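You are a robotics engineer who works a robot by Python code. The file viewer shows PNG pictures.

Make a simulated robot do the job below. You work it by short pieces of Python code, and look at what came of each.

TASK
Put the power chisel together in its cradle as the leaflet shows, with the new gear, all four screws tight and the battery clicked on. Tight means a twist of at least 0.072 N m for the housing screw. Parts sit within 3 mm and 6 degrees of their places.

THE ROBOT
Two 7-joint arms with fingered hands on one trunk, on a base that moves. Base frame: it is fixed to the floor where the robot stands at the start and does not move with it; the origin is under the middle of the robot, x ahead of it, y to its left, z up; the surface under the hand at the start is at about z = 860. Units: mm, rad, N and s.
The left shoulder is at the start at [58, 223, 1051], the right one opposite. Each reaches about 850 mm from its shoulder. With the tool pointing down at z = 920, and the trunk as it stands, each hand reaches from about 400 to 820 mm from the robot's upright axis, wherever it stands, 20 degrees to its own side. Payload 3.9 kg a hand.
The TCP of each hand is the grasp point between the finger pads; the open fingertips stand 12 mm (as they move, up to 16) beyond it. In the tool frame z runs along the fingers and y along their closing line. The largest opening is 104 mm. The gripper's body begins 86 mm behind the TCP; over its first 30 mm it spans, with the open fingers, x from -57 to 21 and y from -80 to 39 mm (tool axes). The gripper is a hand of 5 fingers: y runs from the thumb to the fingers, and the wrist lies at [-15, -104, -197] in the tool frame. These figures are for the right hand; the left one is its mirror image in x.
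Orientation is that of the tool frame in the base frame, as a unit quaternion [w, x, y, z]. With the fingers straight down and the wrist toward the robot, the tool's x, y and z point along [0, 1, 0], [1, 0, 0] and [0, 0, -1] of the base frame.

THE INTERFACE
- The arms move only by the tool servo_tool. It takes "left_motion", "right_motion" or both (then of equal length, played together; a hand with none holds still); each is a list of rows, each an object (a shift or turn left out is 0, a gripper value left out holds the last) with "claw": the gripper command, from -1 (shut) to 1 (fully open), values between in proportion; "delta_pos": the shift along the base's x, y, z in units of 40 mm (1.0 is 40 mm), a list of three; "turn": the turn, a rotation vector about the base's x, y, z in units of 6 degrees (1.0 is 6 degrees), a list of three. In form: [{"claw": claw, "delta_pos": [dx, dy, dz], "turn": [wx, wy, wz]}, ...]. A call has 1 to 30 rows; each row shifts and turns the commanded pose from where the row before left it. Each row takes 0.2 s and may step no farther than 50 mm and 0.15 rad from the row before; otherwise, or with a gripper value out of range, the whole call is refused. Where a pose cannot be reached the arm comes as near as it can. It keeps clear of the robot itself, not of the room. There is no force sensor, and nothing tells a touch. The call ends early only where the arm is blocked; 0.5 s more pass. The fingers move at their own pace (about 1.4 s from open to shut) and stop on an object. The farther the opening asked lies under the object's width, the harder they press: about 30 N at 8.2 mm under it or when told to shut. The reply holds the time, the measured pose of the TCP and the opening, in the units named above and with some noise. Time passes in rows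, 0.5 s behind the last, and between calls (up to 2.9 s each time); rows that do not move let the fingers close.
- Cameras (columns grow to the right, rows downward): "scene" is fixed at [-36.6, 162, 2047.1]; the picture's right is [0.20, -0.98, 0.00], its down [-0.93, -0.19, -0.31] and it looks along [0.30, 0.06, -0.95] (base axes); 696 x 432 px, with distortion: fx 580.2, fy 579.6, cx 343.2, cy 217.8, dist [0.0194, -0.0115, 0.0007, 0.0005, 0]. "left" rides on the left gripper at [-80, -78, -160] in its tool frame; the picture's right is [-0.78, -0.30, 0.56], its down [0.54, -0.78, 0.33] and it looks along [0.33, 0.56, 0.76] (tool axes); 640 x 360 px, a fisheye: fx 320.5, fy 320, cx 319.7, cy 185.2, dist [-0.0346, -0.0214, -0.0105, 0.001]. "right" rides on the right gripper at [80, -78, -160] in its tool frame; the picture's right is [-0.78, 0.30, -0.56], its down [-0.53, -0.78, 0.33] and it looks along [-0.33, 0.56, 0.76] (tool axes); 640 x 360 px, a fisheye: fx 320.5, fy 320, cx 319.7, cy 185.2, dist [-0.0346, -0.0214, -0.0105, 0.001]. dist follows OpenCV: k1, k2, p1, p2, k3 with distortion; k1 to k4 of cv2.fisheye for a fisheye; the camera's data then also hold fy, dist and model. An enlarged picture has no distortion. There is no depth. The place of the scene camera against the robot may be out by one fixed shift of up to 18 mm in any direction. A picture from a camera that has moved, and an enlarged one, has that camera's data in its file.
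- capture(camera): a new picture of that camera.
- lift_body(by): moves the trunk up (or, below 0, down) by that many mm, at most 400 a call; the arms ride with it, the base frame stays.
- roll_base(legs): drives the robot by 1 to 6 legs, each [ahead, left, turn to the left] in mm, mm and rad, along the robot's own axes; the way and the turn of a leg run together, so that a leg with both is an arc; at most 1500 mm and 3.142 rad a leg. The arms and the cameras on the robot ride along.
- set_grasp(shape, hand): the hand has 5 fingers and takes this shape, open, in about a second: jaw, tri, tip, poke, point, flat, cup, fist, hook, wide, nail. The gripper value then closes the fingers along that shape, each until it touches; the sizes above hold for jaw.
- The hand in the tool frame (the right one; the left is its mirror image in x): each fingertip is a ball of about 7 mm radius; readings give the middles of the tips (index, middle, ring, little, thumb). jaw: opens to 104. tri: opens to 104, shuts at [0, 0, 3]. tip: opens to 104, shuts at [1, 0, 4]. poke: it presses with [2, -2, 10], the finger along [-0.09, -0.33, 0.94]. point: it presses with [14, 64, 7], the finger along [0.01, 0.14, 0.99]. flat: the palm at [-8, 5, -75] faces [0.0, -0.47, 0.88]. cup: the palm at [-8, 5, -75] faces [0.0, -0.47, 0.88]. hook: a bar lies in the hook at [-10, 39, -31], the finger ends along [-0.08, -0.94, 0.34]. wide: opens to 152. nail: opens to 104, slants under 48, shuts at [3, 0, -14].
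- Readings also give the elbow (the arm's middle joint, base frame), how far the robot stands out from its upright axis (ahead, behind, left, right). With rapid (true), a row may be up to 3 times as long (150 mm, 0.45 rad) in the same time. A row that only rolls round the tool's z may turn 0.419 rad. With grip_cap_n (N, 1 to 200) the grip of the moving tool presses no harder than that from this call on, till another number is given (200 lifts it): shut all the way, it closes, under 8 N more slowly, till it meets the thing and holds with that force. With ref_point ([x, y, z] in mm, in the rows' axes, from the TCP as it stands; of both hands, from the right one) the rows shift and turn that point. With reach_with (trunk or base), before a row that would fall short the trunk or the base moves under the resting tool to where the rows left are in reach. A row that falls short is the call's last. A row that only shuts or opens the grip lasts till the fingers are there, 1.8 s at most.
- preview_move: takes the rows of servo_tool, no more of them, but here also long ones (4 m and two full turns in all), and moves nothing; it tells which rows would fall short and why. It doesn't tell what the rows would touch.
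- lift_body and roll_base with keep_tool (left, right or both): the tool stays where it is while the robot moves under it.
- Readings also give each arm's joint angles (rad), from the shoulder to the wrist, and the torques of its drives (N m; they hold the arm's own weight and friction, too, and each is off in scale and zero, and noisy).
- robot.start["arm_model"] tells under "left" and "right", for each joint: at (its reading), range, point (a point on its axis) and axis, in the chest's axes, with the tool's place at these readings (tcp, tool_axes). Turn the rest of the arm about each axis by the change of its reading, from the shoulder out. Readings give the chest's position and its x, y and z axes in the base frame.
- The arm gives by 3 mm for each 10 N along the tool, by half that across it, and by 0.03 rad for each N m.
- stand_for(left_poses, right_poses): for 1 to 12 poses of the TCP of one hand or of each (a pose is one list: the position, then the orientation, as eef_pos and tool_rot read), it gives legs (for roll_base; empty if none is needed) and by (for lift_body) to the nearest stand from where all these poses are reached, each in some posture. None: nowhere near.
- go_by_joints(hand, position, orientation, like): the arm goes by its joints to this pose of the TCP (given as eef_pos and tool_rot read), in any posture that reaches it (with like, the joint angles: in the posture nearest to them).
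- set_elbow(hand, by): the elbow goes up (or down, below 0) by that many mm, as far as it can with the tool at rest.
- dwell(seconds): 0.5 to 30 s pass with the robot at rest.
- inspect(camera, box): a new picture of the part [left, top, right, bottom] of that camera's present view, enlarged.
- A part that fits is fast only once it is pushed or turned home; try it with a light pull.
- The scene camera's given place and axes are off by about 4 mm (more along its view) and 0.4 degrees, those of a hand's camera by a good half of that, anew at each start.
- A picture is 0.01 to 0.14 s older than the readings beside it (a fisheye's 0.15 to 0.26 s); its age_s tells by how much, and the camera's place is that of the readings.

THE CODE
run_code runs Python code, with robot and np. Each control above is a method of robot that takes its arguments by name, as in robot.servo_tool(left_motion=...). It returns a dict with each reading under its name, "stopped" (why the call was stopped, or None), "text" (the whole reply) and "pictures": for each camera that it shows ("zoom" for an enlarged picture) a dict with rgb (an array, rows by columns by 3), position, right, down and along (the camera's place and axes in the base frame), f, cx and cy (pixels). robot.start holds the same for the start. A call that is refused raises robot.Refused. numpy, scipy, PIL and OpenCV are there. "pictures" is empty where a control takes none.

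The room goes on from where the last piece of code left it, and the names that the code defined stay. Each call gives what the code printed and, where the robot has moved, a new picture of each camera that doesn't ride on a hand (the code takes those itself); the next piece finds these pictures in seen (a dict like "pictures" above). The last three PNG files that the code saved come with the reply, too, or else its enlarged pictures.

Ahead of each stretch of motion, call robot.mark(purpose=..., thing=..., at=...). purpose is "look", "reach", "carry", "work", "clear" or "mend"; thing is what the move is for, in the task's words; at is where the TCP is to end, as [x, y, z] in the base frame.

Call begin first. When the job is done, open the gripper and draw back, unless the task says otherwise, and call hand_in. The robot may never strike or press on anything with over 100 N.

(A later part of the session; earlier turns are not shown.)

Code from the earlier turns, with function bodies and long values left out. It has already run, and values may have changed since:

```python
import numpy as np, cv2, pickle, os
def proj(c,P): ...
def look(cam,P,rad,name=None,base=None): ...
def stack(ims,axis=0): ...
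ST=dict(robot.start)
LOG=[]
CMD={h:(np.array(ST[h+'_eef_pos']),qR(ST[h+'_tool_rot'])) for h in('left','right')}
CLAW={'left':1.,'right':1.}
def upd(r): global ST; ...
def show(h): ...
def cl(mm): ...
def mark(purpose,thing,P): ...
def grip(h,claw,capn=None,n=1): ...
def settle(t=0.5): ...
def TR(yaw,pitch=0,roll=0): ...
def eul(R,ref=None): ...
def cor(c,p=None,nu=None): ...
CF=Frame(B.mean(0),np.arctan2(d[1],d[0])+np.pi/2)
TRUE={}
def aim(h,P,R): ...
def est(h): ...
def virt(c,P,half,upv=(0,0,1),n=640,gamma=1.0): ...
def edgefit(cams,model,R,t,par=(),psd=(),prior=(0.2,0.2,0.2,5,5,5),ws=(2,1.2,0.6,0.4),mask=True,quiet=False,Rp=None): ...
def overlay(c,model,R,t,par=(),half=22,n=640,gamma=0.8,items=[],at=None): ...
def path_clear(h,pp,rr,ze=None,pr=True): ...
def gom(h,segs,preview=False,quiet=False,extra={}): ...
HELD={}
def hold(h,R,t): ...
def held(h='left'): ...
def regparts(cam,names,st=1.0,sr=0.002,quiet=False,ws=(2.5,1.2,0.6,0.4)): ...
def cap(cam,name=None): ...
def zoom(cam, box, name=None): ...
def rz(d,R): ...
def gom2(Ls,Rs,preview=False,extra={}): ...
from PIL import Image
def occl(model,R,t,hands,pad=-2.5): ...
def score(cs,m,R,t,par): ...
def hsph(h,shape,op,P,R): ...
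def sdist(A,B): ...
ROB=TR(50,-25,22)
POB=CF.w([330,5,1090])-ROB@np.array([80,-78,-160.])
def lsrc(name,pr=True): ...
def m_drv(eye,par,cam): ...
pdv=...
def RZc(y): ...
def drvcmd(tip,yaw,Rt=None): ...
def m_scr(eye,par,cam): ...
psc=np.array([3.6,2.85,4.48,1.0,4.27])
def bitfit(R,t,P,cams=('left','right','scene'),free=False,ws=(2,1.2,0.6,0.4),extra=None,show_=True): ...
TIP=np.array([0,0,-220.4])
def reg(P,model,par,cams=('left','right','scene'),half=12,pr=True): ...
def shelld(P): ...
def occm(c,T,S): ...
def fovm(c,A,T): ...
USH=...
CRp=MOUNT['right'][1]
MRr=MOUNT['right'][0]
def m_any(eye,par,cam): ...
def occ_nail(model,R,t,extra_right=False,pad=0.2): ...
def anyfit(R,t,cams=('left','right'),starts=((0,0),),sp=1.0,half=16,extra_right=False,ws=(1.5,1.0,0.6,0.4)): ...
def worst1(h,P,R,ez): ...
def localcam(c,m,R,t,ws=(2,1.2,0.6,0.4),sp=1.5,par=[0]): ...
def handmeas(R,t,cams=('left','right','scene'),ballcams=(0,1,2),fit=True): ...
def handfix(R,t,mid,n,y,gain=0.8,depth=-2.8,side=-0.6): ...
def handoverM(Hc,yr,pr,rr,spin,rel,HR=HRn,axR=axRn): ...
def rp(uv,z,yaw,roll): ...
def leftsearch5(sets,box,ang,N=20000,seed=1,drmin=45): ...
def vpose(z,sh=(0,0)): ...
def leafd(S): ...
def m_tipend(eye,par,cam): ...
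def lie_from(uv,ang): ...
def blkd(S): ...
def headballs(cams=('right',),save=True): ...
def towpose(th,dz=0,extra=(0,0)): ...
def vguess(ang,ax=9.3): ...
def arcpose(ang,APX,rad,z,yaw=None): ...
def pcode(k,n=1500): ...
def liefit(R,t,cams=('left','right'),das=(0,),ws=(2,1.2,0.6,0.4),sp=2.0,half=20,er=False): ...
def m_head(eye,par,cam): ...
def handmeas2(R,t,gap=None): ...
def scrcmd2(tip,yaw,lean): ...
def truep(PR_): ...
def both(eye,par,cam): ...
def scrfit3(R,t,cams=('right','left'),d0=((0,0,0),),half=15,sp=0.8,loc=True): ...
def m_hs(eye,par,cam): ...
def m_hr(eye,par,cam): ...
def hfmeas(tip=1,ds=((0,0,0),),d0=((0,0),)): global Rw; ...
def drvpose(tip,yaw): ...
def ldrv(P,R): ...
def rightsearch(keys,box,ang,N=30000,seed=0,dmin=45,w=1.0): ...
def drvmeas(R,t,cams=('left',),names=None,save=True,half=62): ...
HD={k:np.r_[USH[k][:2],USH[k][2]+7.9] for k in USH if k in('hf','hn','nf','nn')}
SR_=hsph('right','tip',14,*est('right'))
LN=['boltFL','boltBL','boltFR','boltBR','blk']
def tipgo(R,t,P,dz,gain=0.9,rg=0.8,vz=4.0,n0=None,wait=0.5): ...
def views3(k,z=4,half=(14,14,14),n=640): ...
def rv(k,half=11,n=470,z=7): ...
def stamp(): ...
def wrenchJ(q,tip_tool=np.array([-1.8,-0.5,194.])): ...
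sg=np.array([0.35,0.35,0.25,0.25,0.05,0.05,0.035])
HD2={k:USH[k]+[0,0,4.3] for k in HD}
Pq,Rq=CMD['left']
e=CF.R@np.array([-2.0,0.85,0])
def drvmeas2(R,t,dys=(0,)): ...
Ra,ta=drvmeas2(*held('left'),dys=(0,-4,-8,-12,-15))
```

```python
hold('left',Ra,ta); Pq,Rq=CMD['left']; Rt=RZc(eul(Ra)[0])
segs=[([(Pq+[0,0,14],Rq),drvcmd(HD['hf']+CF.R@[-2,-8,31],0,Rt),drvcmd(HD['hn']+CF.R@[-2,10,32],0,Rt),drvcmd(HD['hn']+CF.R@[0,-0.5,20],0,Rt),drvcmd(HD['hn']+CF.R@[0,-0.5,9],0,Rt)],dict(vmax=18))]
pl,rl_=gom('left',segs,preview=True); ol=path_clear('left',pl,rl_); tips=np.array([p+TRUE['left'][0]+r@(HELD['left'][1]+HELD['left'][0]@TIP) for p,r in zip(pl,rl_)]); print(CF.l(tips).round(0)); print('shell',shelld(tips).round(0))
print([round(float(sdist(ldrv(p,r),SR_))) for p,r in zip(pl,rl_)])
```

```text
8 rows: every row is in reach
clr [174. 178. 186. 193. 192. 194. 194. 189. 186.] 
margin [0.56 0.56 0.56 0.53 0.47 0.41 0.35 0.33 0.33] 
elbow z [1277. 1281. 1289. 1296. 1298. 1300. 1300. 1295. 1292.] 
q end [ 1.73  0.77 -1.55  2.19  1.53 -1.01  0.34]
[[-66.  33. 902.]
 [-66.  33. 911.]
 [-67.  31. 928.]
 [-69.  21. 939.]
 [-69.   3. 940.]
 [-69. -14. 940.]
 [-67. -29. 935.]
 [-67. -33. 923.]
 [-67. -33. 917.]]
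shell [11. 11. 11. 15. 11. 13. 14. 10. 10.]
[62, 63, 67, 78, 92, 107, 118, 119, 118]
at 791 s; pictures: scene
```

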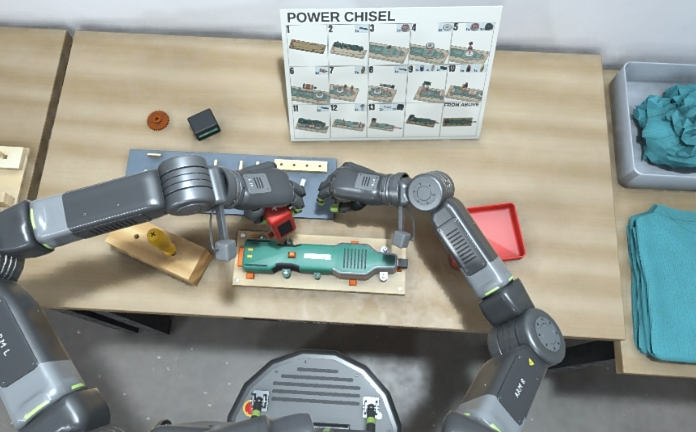

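```python
segs[0][1]['vmax']=15
mark('carry','powered driver',pl[-1]); gom('left',segs)
regparts('left',LN,quiet=True); Ra,ta=drvmeas2(*held('left'),dys=(0,3,6,-3)); reg(HD['hn'],m_scr,psc); Ra,ta=bitfit(Ra,ta,HD['hn'])
```

```text
left t 792.9 uvz [ -67.82  -32.31 1109.1 ] yaw -65.14 err [-3.73 -1.93 -0.04] [ 0.02  0.03 -0.19] open 35.4 tri stopped None
   q [ 1.76  0.77 -1.56  2.2   1.54 -1.01  0.35] tau [12.89 -0.45  6.16 -1.17 -0.35  0.92  0.06] elbow [-461. -127. 1295.]
   tips [[-9.2, 27.4, 4.0], [8.3, 22.7, 3.9], [24.6, -3.8, -66.1], [37.0, -4.7, -69.7], [-4.4, -26.7, 2.7]]
   t 792.9 top in tool [ -1.53  -1.68 -28.23] tip in tool [ -8.34   3.28 192.01] ypr [-52.    -0.98   0.32] tip [-63.56 -37.29 920.1 ] score 233 35.4
   left 57 [-0.84 -0.12]   right 67 [0.77 1.01]   scene 34 [ 0.2  -0.79]
tip - target [ 2.98 -3.62 10.63] ypr [-52.24  -0.89   0.33] [-9.2, 27.4, 4.0] [-4.4, -26.7, 2.7]
at 793 s; pictures: scene, b.png, a.png
```

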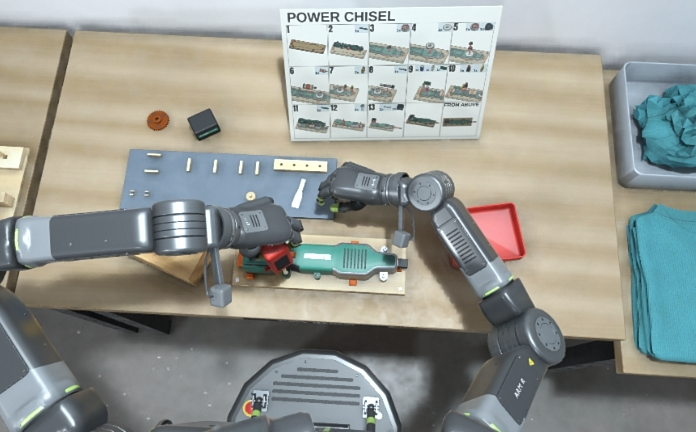

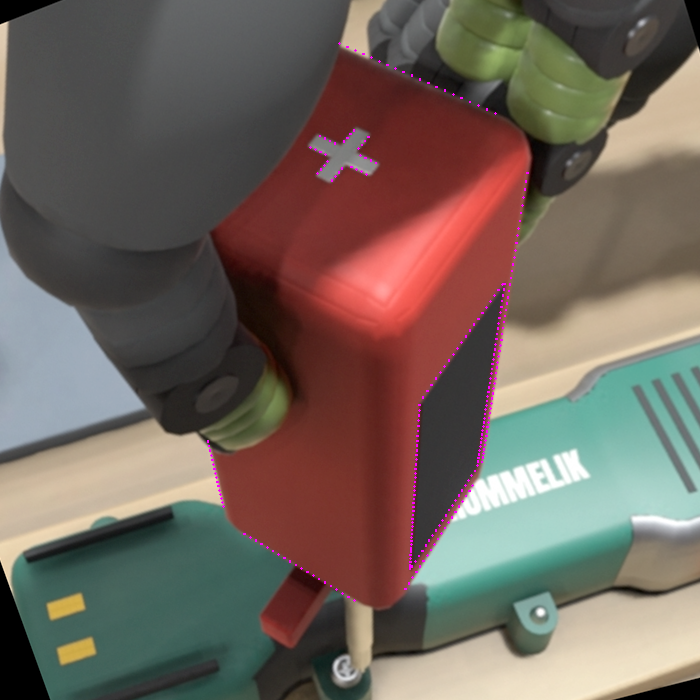

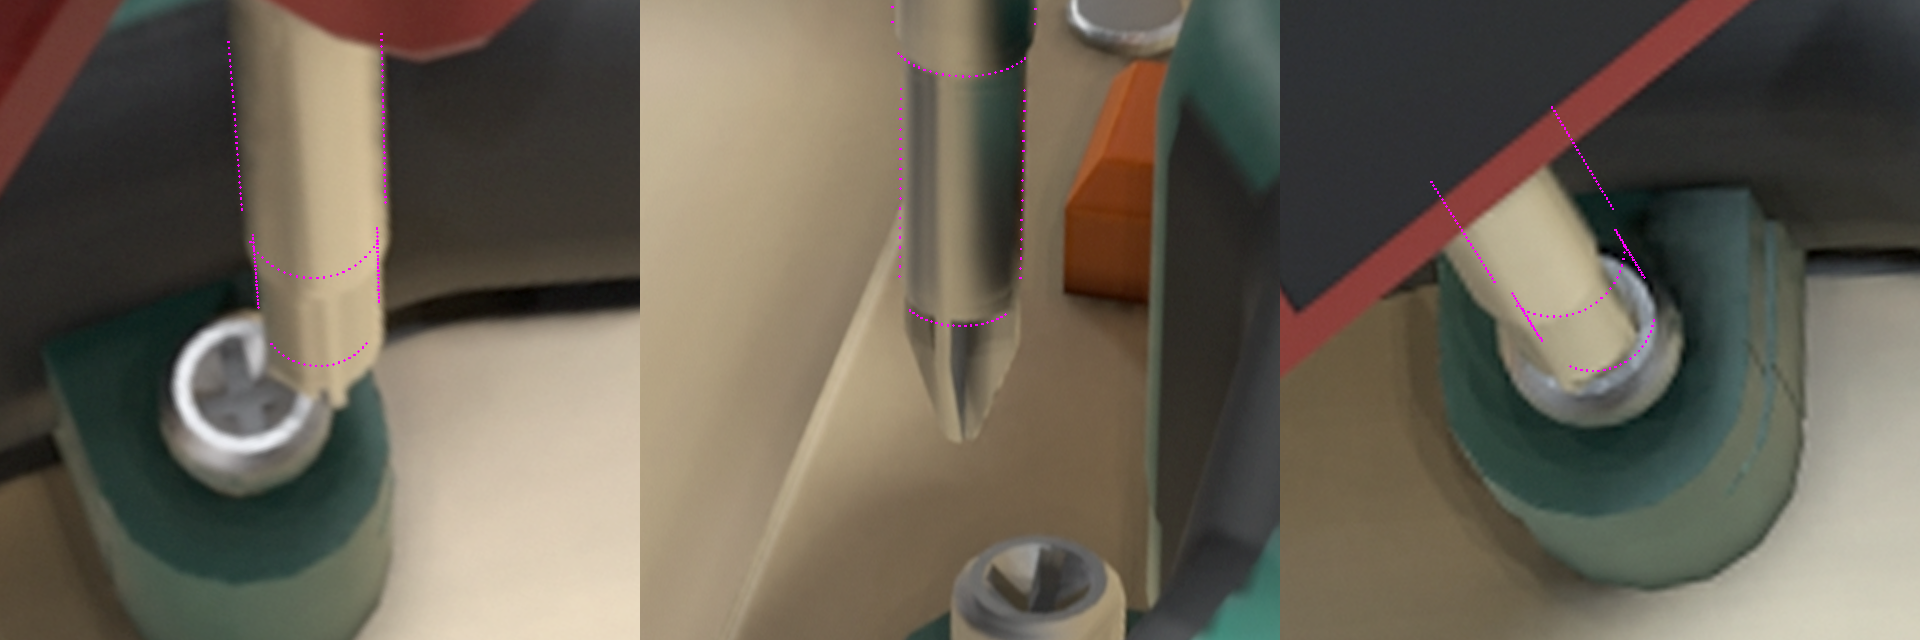

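```python
Ra,ta=bitfit(Ra,ta,HD['hn'],cams=('left','right'),show_=False)
mark('reach','housing screw',CMD['left'][0]-[0,0,12])
Ra,ta=tipgo(Ra,ta,HD['hn'],8.6,wait=0); Ra,ta=drvmeas2(Ra,ta,dys=(0,2)); reg(HD['hn'],m_scr,psc,cams=('left','right')); Ra,ta=bitfit(Ra,ta,HD['hn'],cams=('left','right')); show('left')
```

```text
tip - target [ 3.1  -3.49 10.7 ] ypr [-52.22  -0.88   0.4 ] [-9.2, 27.4, 4.0] [-4.4, -26.7, 2.7]
   t 793.7 top in tool [ -1.62  -1.57 -28.17] tip in tool [ -7.89   2.79 192.1 ] ypr [-51.89  -0.1   -0.05] tip [-66.13 -33.75 911.67] score 223 35.4
   left 50 [-1.17 -0.61]   right 67 [1.5  0.65]
tip - target [ 0.13 -0.92  2.1 ] ypr [-52.04  -0.19  -0.18] [-9.2, 27.4, 4.0] [-4.4, -26.7, 2.7]
left t 793.7 uvz [ -66.93  -31.03 1099.9 ] yaw -64.98 err [-2.36 -2.58 -0.69] [-0.09 -0.03 -0.04] open 35.4 tri stopped None
   q [ 1.75  0.77 -1.57  2.2   1.51 -1.01  0.35] tau [13.4   0.17  6.31 -1.2  -0.34  0.95  0.  ] elbow [-460. -127. 1292.]
   tips [[-9.2, 27.4, 4.0], [8.3, 22.7, 3.9], [24.6, -3.8, -66.1], [37.0, -4.7, -69.7], [-4.4, -26.7, 2.7]]
at 794 s; pictures: scene, b.png, a.png
```

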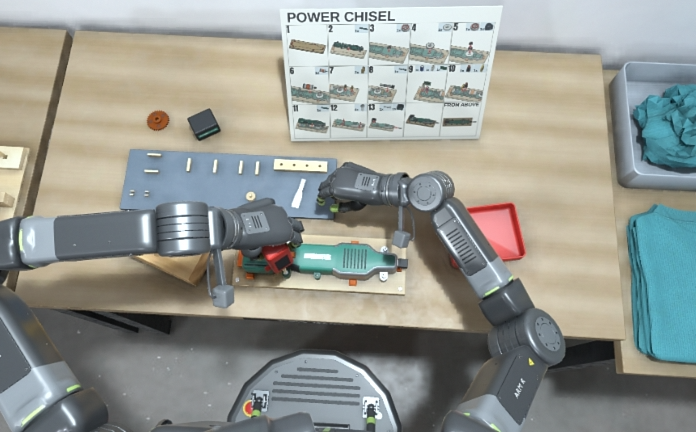

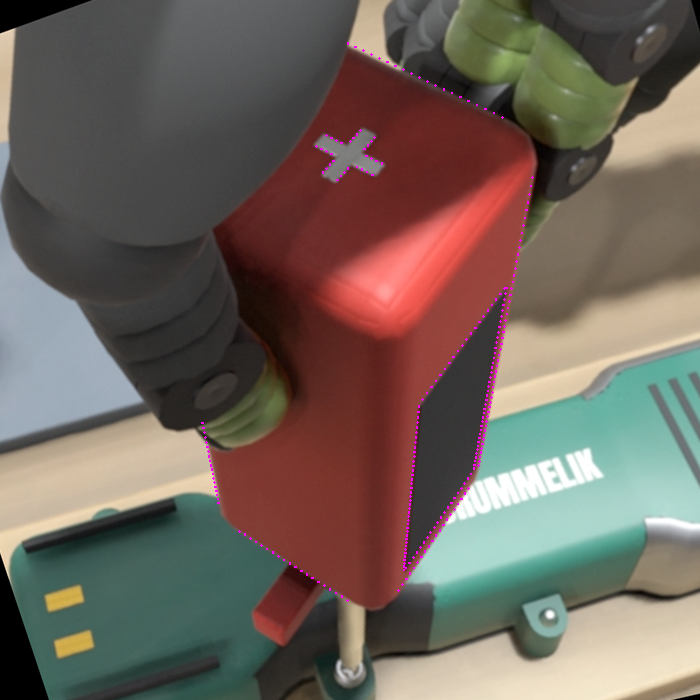

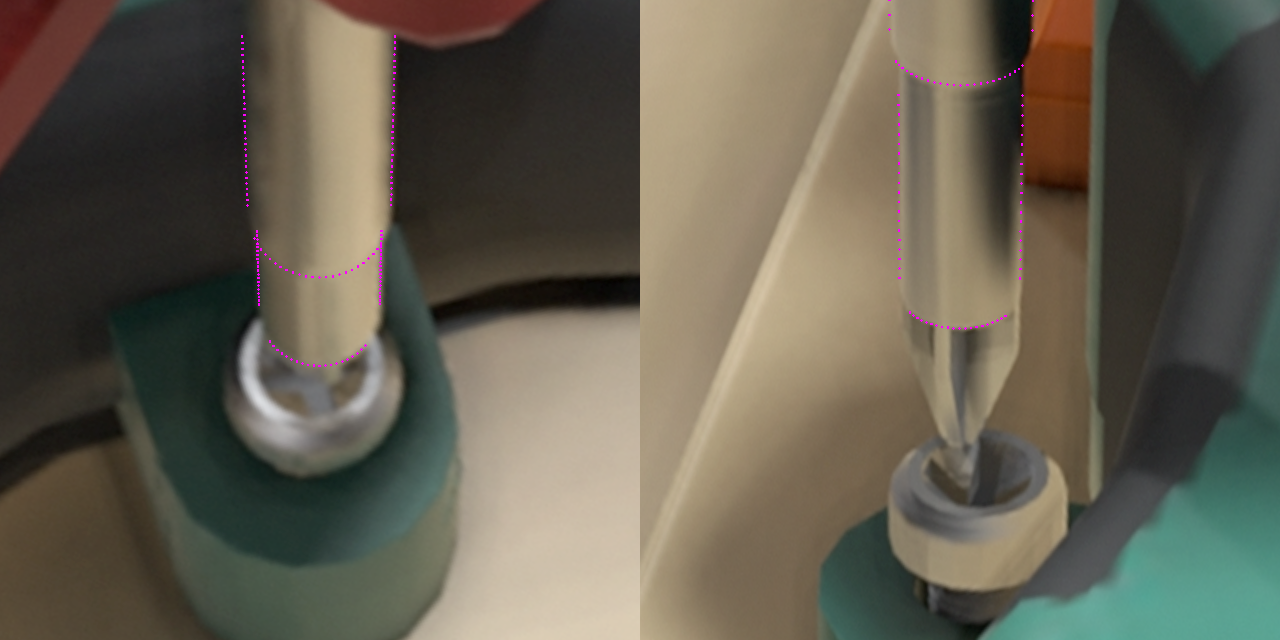

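```python
mark('work','housing screw',CMD['left'][0]-[0,0,14])
Ra,ta=tipgo(Ra,ta,HD['hn'],5.0,gain=0.8,rg=0,n0=1,vz=2.5,wait=0); show('left'); print('cmd',CF.l(CMD['left'][0])); views3('hn',9).save('a.png')
_=lsrc('zoom')
```

```text
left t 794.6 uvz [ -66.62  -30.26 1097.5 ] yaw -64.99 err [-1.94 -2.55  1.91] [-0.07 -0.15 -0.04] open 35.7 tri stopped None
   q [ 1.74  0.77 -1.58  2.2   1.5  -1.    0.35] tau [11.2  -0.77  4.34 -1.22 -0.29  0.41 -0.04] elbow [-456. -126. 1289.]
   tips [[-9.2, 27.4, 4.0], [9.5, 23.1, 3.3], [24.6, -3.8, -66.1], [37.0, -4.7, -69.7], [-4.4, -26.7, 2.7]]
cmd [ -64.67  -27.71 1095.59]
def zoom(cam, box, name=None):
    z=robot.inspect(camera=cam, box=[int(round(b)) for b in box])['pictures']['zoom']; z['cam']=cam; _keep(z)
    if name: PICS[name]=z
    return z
at 795 s; pictures: scene, a.png
```

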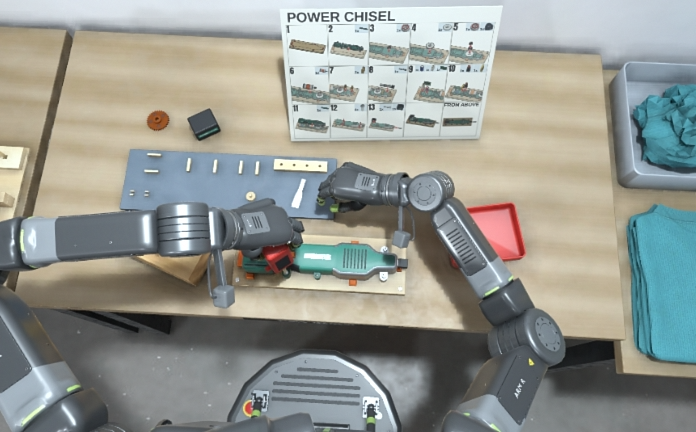

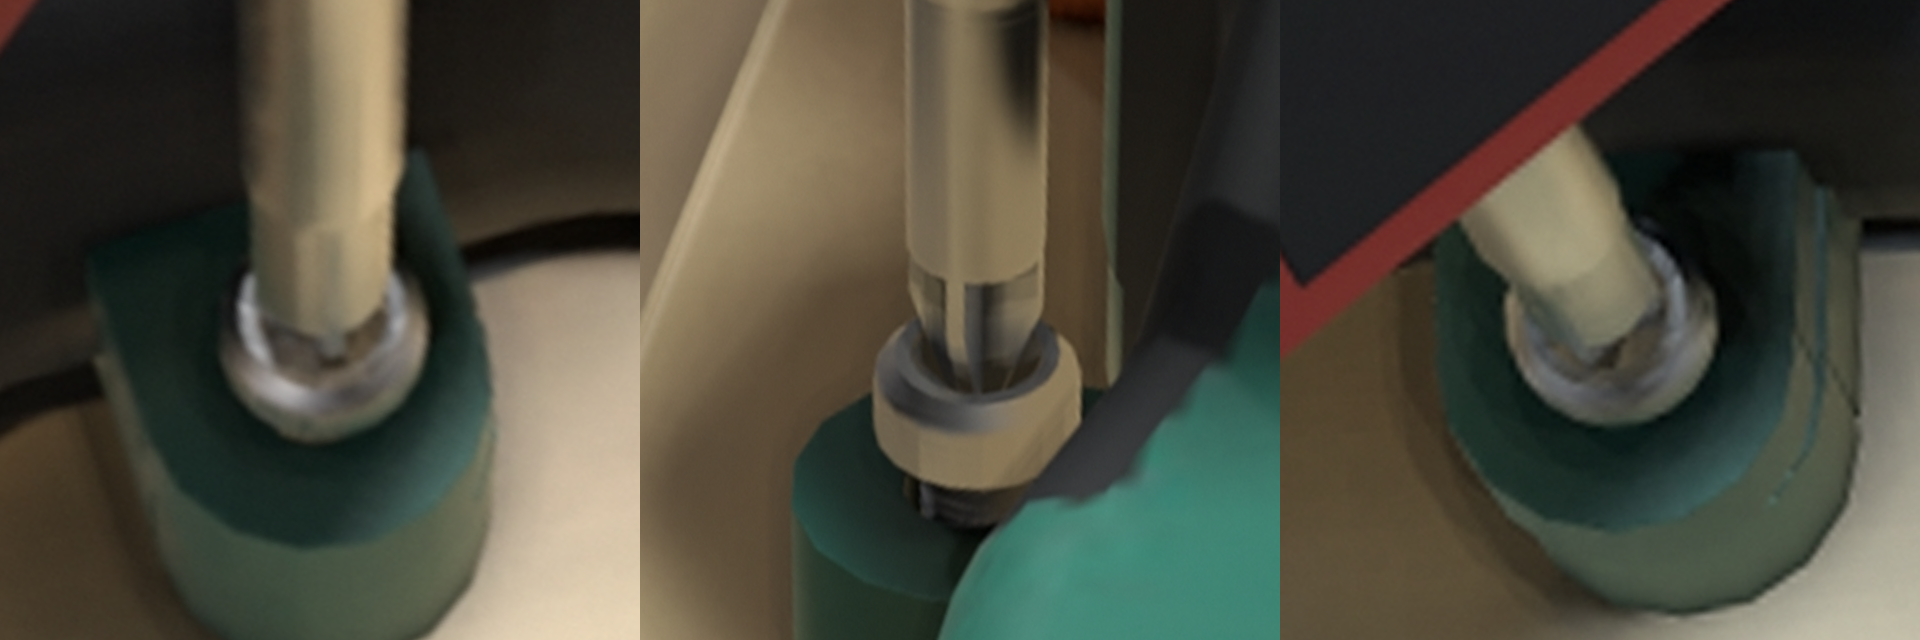

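```python
def drive(k,tau0,d0,cam='right',n=22,run=3.7,last=1.8,up=14,half=11):
    Pq,Rq=CMD['left']; c=cor(cap(cam)); P=USH[k]+[0,0,7]; uv=proj(c,np.array([P+(half+3)*s*c[a] for a in('right','down') for s in(-1,1)])); box=np.r_[np.floor(uv.min(0)),np.ceil(uv.max(0))]
    Jm=wrenchJ(np.array(ST['left_joint angles'])); Wm=np.linalg.pinv(Jm/sg[:,None]); Z=[]; out=[]
    def note(): out.append((ST['time'],*(-Wm@((np.array(ST['left_joint torques'])-tau0)/sg)).round(2)[2:],round(ST['left_eef_pos'][2],1),ST['left_fingertips'][4][0]))
    Z.append(zoom(cam,box))
    gom('left',[([(Pq-[0,0,d0],Rq)],dict(n=1)),([(Pq-[0,0,d0+run],Rq)],dict(n=n,ease=False))],quiet=True); note(); Z.append(zoom(cam,box))
    gom('left',[([(Pq-[0,0,d0+run+last],Rq)],dict(n=2,ease=False))],quiet=True); note(); Z.append(zoom(cam,box))
    settle(0.5); note()
    gom('left',[([(Pq+[0,0,up-d0-run-last],Rq)],dict(n=2,ease=False))],quiet=True); note(); Z.append(zoom(cam,box))
    for x in out: print('   t %.1f push %.1f N twist %.2f z %.1f thumb x %.1f'%x)
    stack([Image.fromarray(virt(cor(z),P,half,n=470,gamma=0.8)['rgb']) for z in Z],1).save('a.png')
tau0=np.mean([L_['left_joint torques'] for L_ in LOG[-8:] if 792.5<L_['time']<794],0); print(tau0)
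drive('hn',tau0,2.2)
regparts('left',LN,quiet=True); Ra,ta=drvmeas2(*held('left'),dys=(0,3,6,10))
```

```text
[13.14 -0.14  6.23 -1.19 -0.34  0.94  0.03]
   t 799.7 push 8.4 N twist 0.11 z 1093.8 thumb x -4.3
   t 800.8 push 10.1 N twist 0.28 z 1092.4 thumb x -8.7
   t 801.7 push 10.4 N twist 0.09 z 1092.8 thumb x -4.8
   t 802.7 push -2.0 N twist 0.08 z 1101.2 thumb x -3.3
   t 802.7 top in tool [  0.06  -1.48 -28.82] tip in tool [ -7.41   4.07 191.39] ypr [-53.88  -0.38   0.1 ] tip [-65.59 -30.36 907.58] score 238 34.9
at 803 s; pictures: scene, a.png, b.png
```

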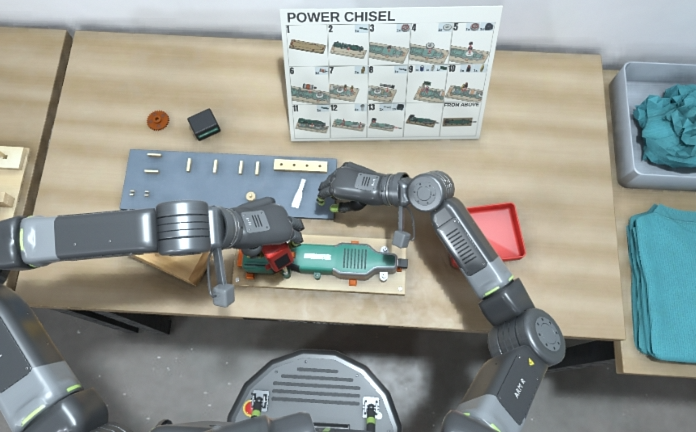

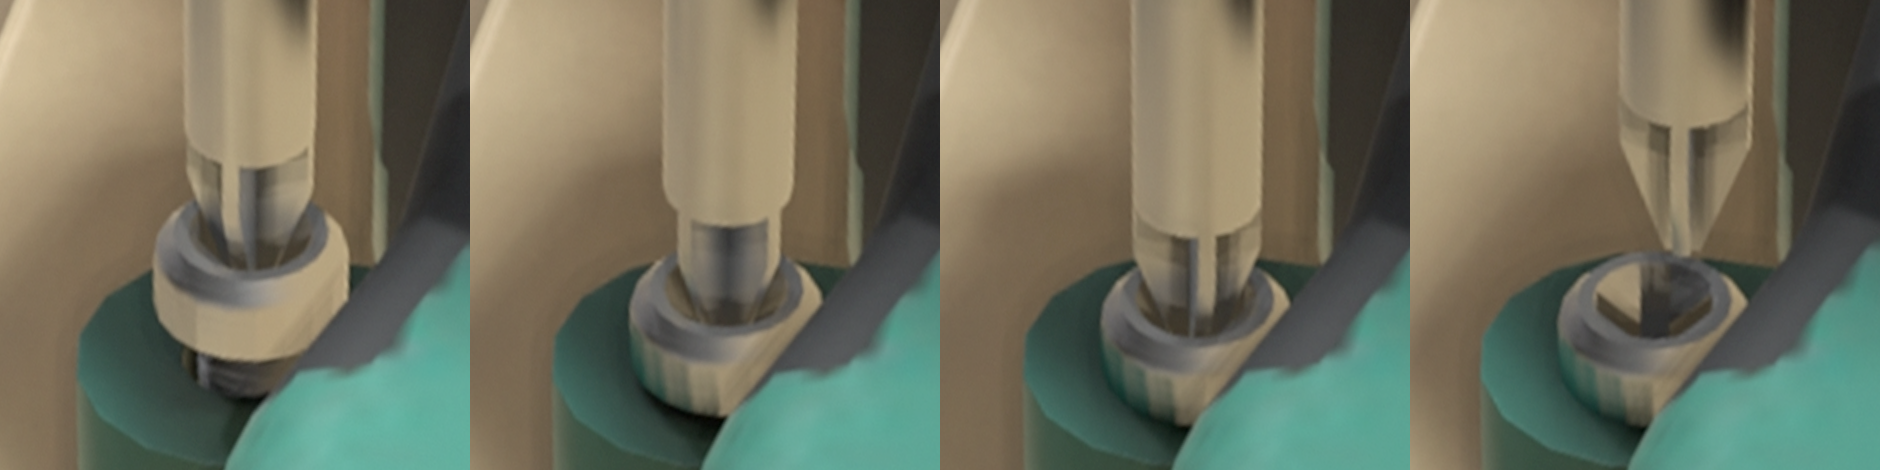

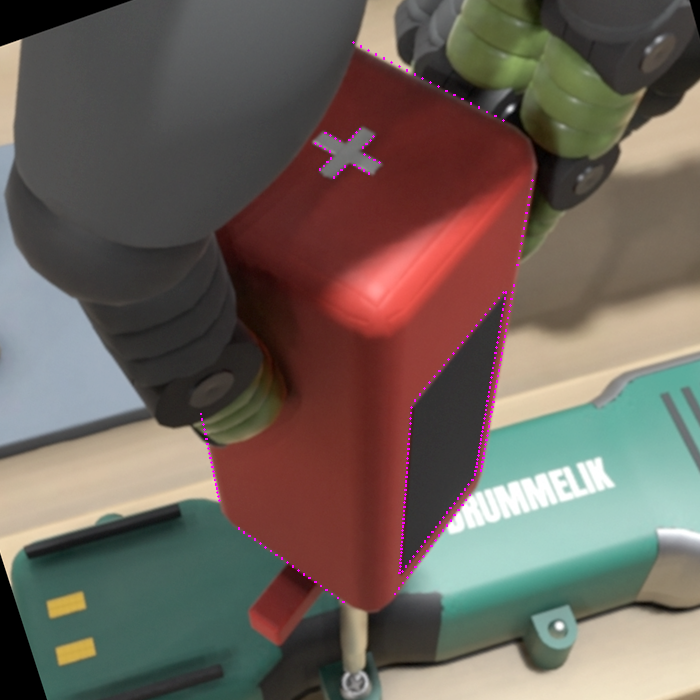

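```python
hold('left',Ra,ta); print(CF.l(POB),CF.l(POB+ROB@CRp))
on=rightsearch(('nf','nn'),((190,300),(40,170),(935,1010)),((55,110),(-45,10),(-20,30)),N=12000,dmin=50)
```

```text
[227.27 109.79 961.35] [ 330.    5. 1090.]
429 [199. 116. 937.] [ 344.    2. 1001.] [ 79. -43.  -1.] (np.float64(8.0), 76, 237, 24) 0.85
431 [210. 138. 941.] [335.  -3. 992.] [ 80. -41. -14.] (np.float64(8.0), 92, 226, 23) 1.08
433 [196. 125. 942.] [ 311.  -14. 1017.] [ 79. -33. -13.] (np.float64(6.4), 66, 217, 31) 1.10
434 [212.  84. 938.] [353. -44. 979.] [ 88. -44. -17.] (np.float64(4.8), 59, 241, 18) 0.96
436 [191. 107. 942.] [ 340.    6. 1018.] [ 76. -41.   7.] (np.float64(7.6), 68, 241, 28) 0.77
436 [193. 116. 950.] [ 307.  -24. 1023.] [ 63. -41.   2.] (np.float64(5.4), 74, 218, 33) 1.10
at 803 s; pictures: none, as the robot has not moved
```

```python
PO2,RO2=CF.w([198,122,948]),TR(78,-34,-8); cp=PO2+RO2@CRp; T=np.array([USH[k]+[0,0,z] for k in('nf','nn') for z in(1.5,8,20)]); print(CF.l(cp),fovm(cp,RO2@MRr,T).min(),occm(cp,T,hsph('right','tip',14,PO2,RO2)).min())
Pq,Rq=CMD['left']; Rt=RZc(eul(Ra)[0])
Ls=[([(Pq+[0,0,12],Rq),drvcmd(HD['hn']+CF.R@[20,-8,33],0,Rt),drvcmd(CF.w([60,-42,944]),0,Rt),drvcmd(HD['nn']+CF.R@[-6,-3,28],0,Rt),drvcmd(HD['nn']+CF.R@[0,-0.5,10],0,Rt)],dict(vmax=24))]
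Rs=[([(CF.w([100,112,955]),TR(75,-30,2)),aim('right',PO2,RO2)],dict(vmax=30))]
(pl,rl_),(pr_,rr_)=gom2(Ls,Rs,preview=True); ol=path_clear('left',pl,rl_); or_=path_clear('right',pr_,rr_)
tips=np.array([p+TRUE['left'][0]+r@(HELD['left'][1]+HELD['left'][0]@TIP) for p,r in zip(pl,rl_)]); print(CF.l(tips).round(0)); print('shell',shelld(tips).round(0))
print([round(float(sdist(ldrv(pl[i],rl_[i]),hsph('right','tip',14,pr_[i],rr_[i])))) for i in range(len(pl))]); print([round(float((shelld(S[:,:3])-S[:,3]).min())) for S in(hsph('right','tip',14,p,r) for p,r in zip(pr_,rr_))])
```

```text
[ 320.73   -7.84 1026.51] 9.644124742066396 11.019992006393611
12 rows: every row is in reach
clr [182. 188. 207. 228. 234. 228. 224. 221. 219. 218. 216. 210. 206.] 
margin [0.33 0.33 0.33 0.34 0.37 0.41 0.45 0.5  0.56 0.62 0.56 0.53 0.53] 
elbow z [1290. 1296. 1307. 1315. 1320. 1325. 1328. 1331. 1333. 1333. 1331. 1324. 1320.] 
q end [ 1.8   0.12 -1.59  1.8   1.4  -1.02  0.64]
clr [179. 179. 179. 179. 180. 182. 184. 185. 186. 186. 186. 186. 186.] 
margin [0.96 0.99 1.   0.96 0.91 0.86 0.81 0.78 0.76 0.76 0.76 0.76 0.76] 
elbow z [1054. 1055. 1056. 1057. 1057. 1058. 1058. 1058. 1058. 1058. 1058. 1058. 1058.] 
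q end [ 0.56  0.81 -0.53  1.38  2.1  -1.07 -1.47]
[[-65. -30. 908.]
 [-65. -30. 919.]
 [-56. -37. 936.]
 [-35. -42. 942.]
 [-13. -43. 943.]
 [  9. -44. 943.]
 [ 32. -43. 944.]
 [ 54. -42. 944.]
 [ 77. -41. 944.]
 [ 99. -37. 942.]
 [121. -33. 938.]
 [130. -29. 926.]
 [131. -29. 918.]]
shell [ 8.  8. 21. 25. 27. 27. 23. 23. 21. 19. 21. 12. 10.]
[113, 123, 143, 155, 161, 165, 169, 168, 157, 139, 122, 112, 109]
[59, 61, 65, 69, 76, 90, 97, 105, 109, 109, 109, 109, 109]
at 803 s; pictures: scene
```

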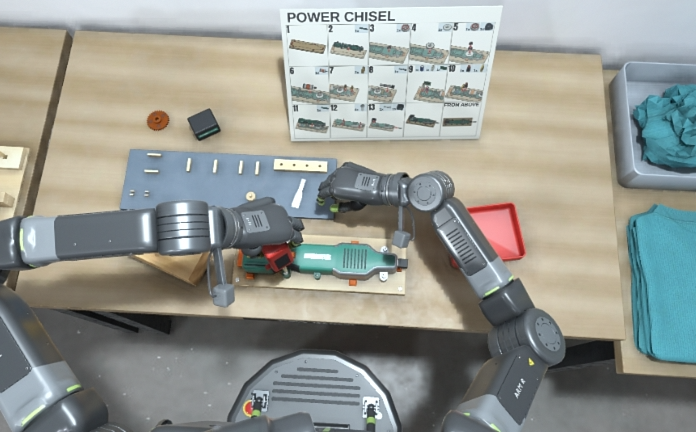

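```python
for n in ['drive','tipgo','bitfit','drvmeas2','views3','gom2']:
    _=lsrc(n)
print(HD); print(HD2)
```

```text
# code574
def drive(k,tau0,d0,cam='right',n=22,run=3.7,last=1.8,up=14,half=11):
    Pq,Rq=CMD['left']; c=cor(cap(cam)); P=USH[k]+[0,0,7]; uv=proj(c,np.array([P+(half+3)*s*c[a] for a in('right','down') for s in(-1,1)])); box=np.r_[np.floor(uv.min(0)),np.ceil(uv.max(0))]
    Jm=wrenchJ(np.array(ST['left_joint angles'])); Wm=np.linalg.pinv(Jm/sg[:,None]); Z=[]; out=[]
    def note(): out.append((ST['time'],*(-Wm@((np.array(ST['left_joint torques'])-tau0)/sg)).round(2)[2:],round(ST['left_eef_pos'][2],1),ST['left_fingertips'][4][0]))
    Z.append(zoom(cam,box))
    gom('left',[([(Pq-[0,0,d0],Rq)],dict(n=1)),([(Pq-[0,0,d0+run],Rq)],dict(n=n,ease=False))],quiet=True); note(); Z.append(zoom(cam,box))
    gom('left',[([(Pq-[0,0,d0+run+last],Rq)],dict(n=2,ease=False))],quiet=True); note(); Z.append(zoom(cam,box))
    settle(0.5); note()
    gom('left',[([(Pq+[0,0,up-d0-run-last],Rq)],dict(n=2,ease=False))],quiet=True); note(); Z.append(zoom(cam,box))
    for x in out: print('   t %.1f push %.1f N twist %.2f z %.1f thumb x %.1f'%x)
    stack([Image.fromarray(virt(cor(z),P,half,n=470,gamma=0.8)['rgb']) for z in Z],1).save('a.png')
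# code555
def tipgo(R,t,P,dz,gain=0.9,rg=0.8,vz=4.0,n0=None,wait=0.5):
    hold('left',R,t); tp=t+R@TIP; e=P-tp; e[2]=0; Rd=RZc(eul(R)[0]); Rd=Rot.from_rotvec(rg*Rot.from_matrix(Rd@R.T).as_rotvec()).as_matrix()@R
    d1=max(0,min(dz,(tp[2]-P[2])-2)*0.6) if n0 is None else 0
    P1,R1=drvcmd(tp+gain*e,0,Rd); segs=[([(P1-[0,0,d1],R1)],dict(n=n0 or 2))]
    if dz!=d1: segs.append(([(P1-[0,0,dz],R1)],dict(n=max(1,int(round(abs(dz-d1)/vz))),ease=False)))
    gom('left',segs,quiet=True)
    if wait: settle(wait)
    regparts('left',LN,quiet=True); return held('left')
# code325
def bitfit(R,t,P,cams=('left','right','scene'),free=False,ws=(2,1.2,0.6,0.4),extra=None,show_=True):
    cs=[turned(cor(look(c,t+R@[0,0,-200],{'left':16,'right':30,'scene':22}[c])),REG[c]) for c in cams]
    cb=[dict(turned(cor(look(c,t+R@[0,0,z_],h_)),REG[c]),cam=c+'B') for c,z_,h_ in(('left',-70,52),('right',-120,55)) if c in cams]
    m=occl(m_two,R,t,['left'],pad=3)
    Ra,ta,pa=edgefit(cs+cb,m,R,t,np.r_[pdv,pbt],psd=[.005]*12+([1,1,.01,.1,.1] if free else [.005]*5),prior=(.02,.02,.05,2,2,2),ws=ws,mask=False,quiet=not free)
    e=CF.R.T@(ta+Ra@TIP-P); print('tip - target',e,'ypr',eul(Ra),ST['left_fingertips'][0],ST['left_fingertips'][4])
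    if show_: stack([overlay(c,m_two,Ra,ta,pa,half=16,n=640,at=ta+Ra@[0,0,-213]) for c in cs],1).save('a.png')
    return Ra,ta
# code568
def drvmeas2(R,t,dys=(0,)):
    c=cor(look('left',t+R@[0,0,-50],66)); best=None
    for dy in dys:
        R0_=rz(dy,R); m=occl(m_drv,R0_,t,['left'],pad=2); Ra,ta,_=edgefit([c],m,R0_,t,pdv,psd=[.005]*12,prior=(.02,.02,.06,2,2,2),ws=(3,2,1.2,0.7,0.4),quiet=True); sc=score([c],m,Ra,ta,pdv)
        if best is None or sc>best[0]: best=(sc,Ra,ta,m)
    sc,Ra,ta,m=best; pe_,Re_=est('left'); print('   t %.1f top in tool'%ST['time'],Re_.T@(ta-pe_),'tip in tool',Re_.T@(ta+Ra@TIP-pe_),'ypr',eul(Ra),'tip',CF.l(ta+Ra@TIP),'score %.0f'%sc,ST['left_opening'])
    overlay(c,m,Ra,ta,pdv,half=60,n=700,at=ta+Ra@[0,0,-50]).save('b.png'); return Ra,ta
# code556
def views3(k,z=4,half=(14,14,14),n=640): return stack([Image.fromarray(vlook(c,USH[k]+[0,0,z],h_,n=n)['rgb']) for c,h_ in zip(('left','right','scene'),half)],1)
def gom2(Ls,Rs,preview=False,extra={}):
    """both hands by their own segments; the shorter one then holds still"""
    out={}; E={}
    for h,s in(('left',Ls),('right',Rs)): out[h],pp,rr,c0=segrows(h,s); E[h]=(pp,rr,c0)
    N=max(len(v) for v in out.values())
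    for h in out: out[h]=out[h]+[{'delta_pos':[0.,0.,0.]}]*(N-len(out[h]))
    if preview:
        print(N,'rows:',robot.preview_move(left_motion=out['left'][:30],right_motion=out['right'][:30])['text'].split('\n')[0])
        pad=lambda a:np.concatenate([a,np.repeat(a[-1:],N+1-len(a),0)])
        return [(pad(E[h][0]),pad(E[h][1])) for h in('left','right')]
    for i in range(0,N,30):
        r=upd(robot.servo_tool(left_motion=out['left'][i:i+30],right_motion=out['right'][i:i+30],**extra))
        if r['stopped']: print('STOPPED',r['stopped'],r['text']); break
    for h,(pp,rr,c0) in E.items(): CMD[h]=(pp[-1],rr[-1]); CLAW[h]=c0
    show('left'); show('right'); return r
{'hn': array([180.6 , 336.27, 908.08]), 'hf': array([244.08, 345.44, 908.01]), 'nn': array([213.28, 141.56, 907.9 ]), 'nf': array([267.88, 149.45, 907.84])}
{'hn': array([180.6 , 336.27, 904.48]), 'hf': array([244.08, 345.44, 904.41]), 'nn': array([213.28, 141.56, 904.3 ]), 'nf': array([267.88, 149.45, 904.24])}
at 803 s; pictures: none, as the robot has not moved
```

```python
pp=gom2(Ls,Rs,preview=True)
print(CF.l(pp[0][0][0]),CF.l(pp[0][0][-1]),CF.l(pp[1][0][-1]))
print(pl[-1])
for k in (576,577,578,579,580):
    try: pcode(k)
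    except Exception as e: print(k,e)
```

```text
12 rows: every row is in reach
[ -64.67  -27.71 1101.89] [ 133.17  -26.73 1112.21] [196.1  120.22 948.93]
[ 214.86  139.83 1112.21]
# code576
PO2,RO2=CF.w([198,122,948]),TR(78,-34,-8)
cp=PO2+RO2@CRp
T=np.array([USH[k]+[0,0,z] for k in('nf','nn') for z in(1.5,8,20)])
print(CF.l(cp),fovm(cp,RO2@MRr,T).min(),occm(cp,T,hsph('right','tip',14,PO2,RO2)).min())
Pq,Rq=CMD['left']
Rt=RZc(eul(Ra)[0])
Ls=[([(Pq+[0,0,12],Rq),drvcmd(HD['hn']+CF.R@[20,-8,33],0,Rt),drvcmd(CF.w([60,-42,944]),0,Rt),drvcmd(HD['nn']+CF.R@[-6,-3,28],0,Rt),drvcmd(HD['nn']+CF.R@[0,-0.5,10],0,Rt)],dict(vmax=24))]
Rs=[([(CF.w([100,112,955]),TR(75,-30,2)),aim('right',PO2,RO2)],dict(vmax=30))]
(pl,rl_),(pr_,rr_)=gom2(Ls,Rs,preview=True)
ol=path_clear('left',pl,rl_)
or_=path_clear('right',pr_,rr_)
tips=np.array([p+TRUE['left'][0]+r@(HELD['left'][1]+HELD['left'][0]@TIP) for p,r in zip(pl,rl_)])
print(CF.l(tips).round(0))
print('shell',shelld(tips).round(0))
print([round(float(sdist(ldrv(pl[i],rl_[i]),hsph('right','tip',14,pr_[i],rr_[i])))) for i in range(len(pl))])
print([round(float((shelld(S[:,:3])-S[:,3]).min())) for S in(hsph('right','tip',14,p,r) for p,r in zip(pr_,rr_))])
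# code577
for n in ['drive','tipgo','bitfit','drvmeas2','views3','gom2']:
    _=lsrc(n)
print(HD)
print(HD2)
# code578
pp=gom2(Ls,Rs,preview=True)
print(CF.l(pp[0][0][0]),CF.l(pp[0][0][-1]),CF.l(pp[1][0][-1]))
print(pl[-1])
for k in (576,577,578,579,580):
    try: pcode(k)
    except Exception as e: print(k,e)
at 803 s; pictures: scene
```

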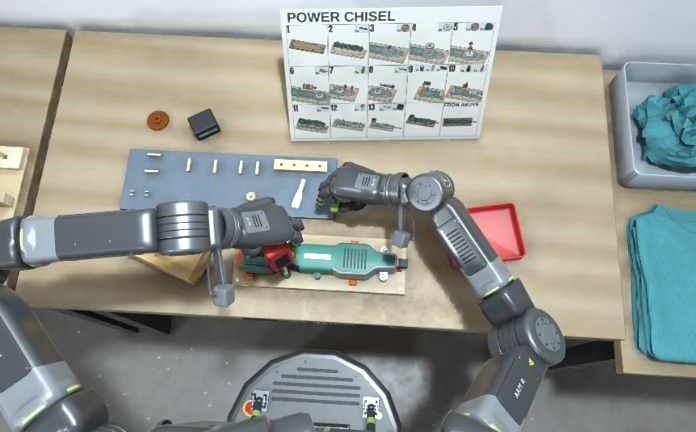

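```python
mark('carry','powered driver',pl[-1]); gom2(Ls,Rs)
settle(0.5)
k='nn'
regparts('left',LN,quiet=True)
Ra,ta=drvmeas2(*held('left'),dys=(0,3,-3))
views3(k,9,half=(22,22,22)).save('c.png')
for j in (570,571,572,573,574,575): pcode(j)
```

```text
left t 806.3 uvz [ 130.99  -29.41 1110.2 ] yaw -64.98 err [-2.17 -2.68 -2.01] [-0.04  0.05 -0.04] open 35.2 tri stopped None
   q [ 1.79  0.13 -1.59  1.81  1.39 -1.02  0.64] tau [15.8   2.09  7.62 -1.45 -0.43  0.64  0.05] elbow [-268.  -52. 1320.]
   tips [[-7.3, 26.8, 4.1], [8.7, 23.8, 3.7], [24.6, -3.8, -66.1], [37.0, -4.7, -69.7], [-5.0, -25.9, 3.1]]
right t 806.3 uvz [195.32 121.   949.1 ] yaw 77.74 err [-0.78  0.78  0.17] [-0.27  0.03 -0.02] open 13.9 tip stopped None
   q [ 0.56  0.8  -0.52  1.37  2.09 -1.09 -1.47] tau [11.44  9.29  5.43  4.1   0.94  0.32  0.17] elbow [ 426. -231. 1058.]
   tips [[-0.1, 13.8, 4.6], [-8.6, -3.5, -47.3], [-25.0, -7.1, -55.0], [-34.9, -7.9, -63.3], [-0.7, -15.8, 3.6]]
   t 806.8 top in tool [ -1.2   -1.85 -28.76] tip in tool [ -9.23   3.11 191.44] ypr [-52.28  -0.12  -0.15] tip [131.66 -31.45 919.2 ] score 207 34.8
# code570
hold('left',Ra,ta)
Pq,Rq=CMD['left']
Rt=RZc(eul(Ra)[0])
segs=[([(Pq+[0,0,14],Rq),drvcmd(HD['hf']+CF.R@[-2,-8,31],0,Rt),drvcmd(HD['hn']+CF.R@[-2,10,32],0,Rt),drvcmd(HD['hn']+CF.R@[0,-0.5,20],0,Rt),drvcmd(HD['hn']+CF.R@[0,-0.5,9],0,Rt)],dict(vmax=18))]
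pl,rl_=gom('left',segs,preview=True)
ol=path_clear('left',pl,rl_)
tips=np.array([p+TRUE['left'][0]+r@(HELD['left'][1]+HELD['left'][0]@TIP) for p,r in zip(pl,rl_)])
print(CF.l(tips).round(0))
print('shell',shelld(tips).round(0))
print([round(float(sdist(ldrv(p,r),SR_))) for p,r in zip(pl,rl_)])
# code571
segs[0][1]['vmax']=15
mark('carry','powered driver',pl[-1])
gom('left',segs)
regparts('left',LN,quiet=True)
Ra,ta=drvmeas2(*held('left'),dys=(0,3,6,-3))
reg(HD['hn'],m_scr,psc)
Ra,ta=bitfit(Ra,ta,HD['hn'])
# code572
Ra,ta=bitfit(Ra,ta,HD['hn'],cams=('left','right'),show_=False)
mark('reach','housing screw',CMD['left'][0]-[0,0,12])
Ra,ta=tipgo(Ra,ta,HD['hn'],8.6,wait=0)
Ra,ta=drvmeas2(Ra,ta,dys=(0,2))
reg(HD['hn'],m_scr,psc,cams=('left','right'))
Ra,ta=bitfit(Ra,ta,HD['hn'],cams=('left','right'))
show('left')
# code573
mark('work','housing screw',CMD['left'][0]-[0,0,14])
Ra,ta=tipgo(Ra,ta,HD['hn'],5.0,gain=0.8,rg=0,n0=1,vz=2.5,wait=0)
show('left')
print('cmd',CF.l(CMD['left'][0]))
views3('hn',9).save('a.png')
_=lsrc('zoom')
# code574
tau0=np.mean([L_['left_joint torques'] for L_ in LOG[-8:] if 792.5<L_['time']<794],0)
print(tau0)
drive('hn',tau0,2.2)
regparts('left',LN,quiet=True)
Ra,ta=drvmeas2(*held('left'),dys=(0,3,6,10))
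# code575
hold('left',Ra,ta)
print(CF.l(POB),CF.l(POB+ROB@CRp))
on=rightsearch(('nf','nn'),((190,300),(40,170),(935,1010)),((55,110),(-45,10),(-20,30)),N=12000,dmin=50)
at 807 s; pictures: scene, b.png, c.png
```

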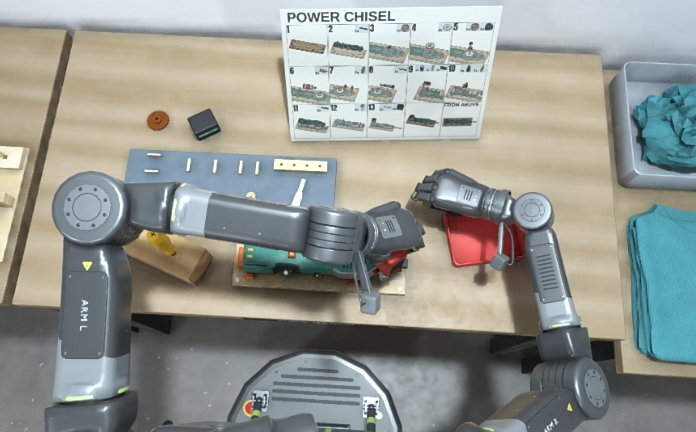

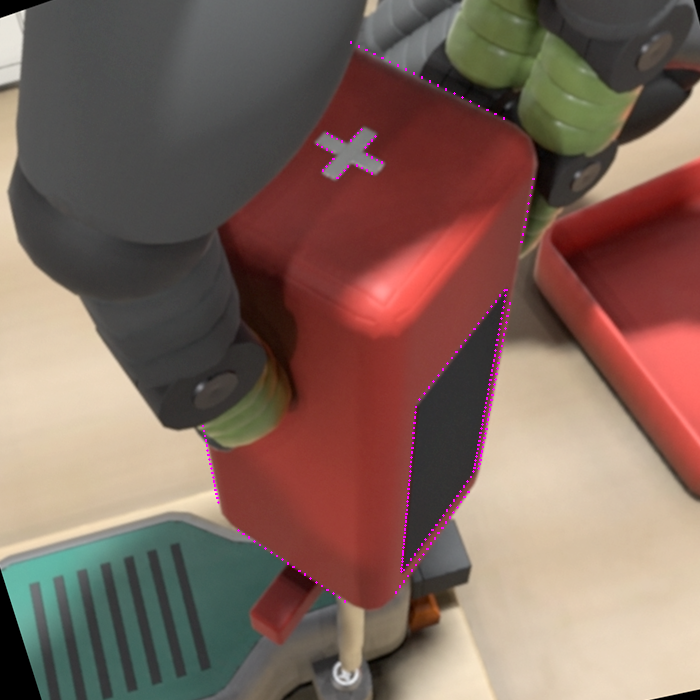

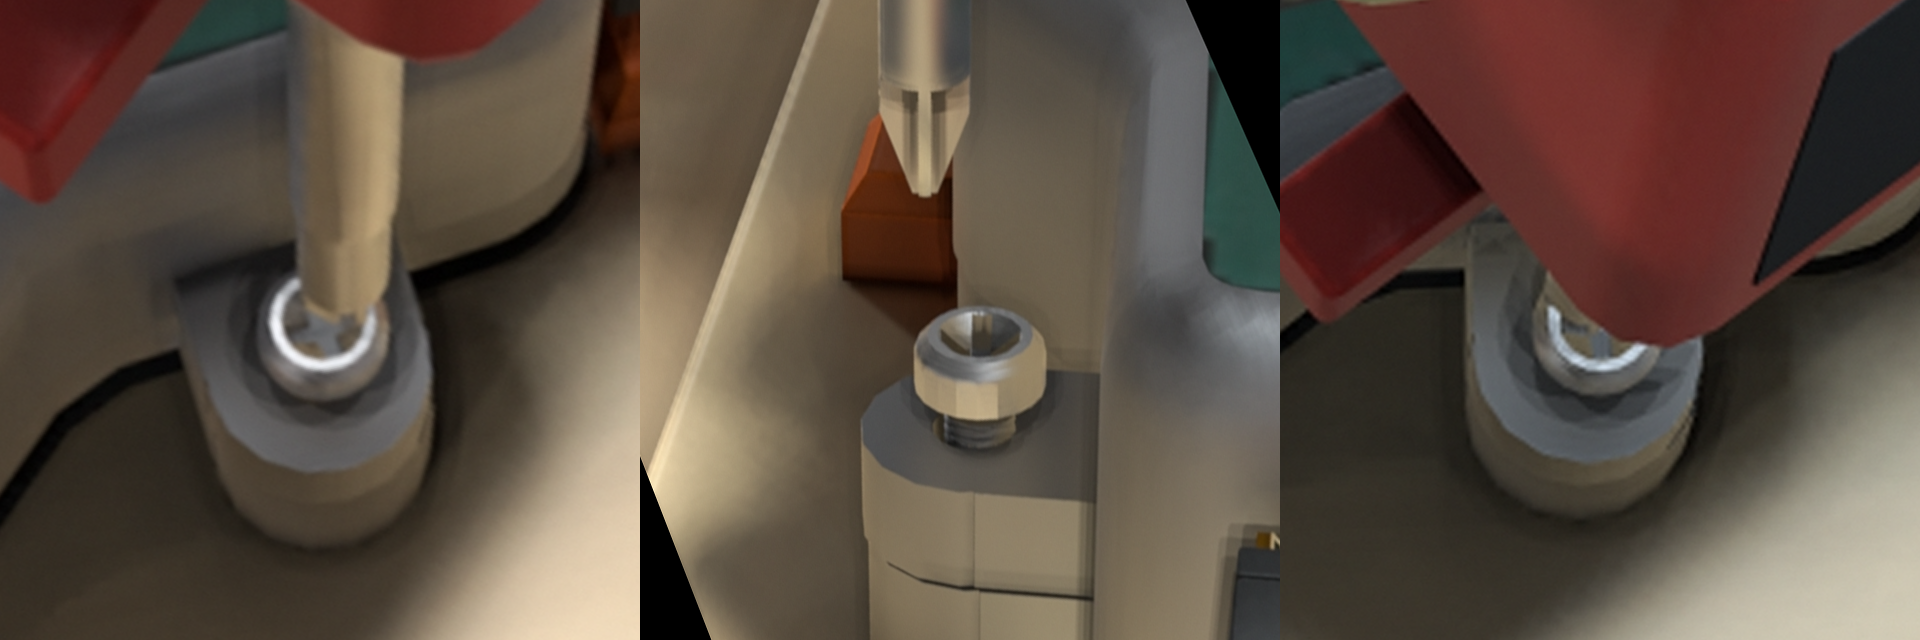

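```python
_=lsrc('reg')
reg(HD['nn'],m_scr,psc,cams=('left','right'))
Ra,ta=bitfit(Ra,ta,HD['nn'],cams=('left','right'))
```

```text
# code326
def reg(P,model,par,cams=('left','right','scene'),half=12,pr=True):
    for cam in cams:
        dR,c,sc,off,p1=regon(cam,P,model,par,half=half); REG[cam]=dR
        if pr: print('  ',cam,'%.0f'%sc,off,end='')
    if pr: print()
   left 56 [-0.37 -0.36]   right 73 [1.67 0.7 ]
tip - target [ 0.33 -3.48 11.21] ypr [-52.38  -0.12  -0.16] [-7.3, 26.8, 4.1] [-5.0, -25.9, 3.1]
at 807 s; pictures: a.png
```

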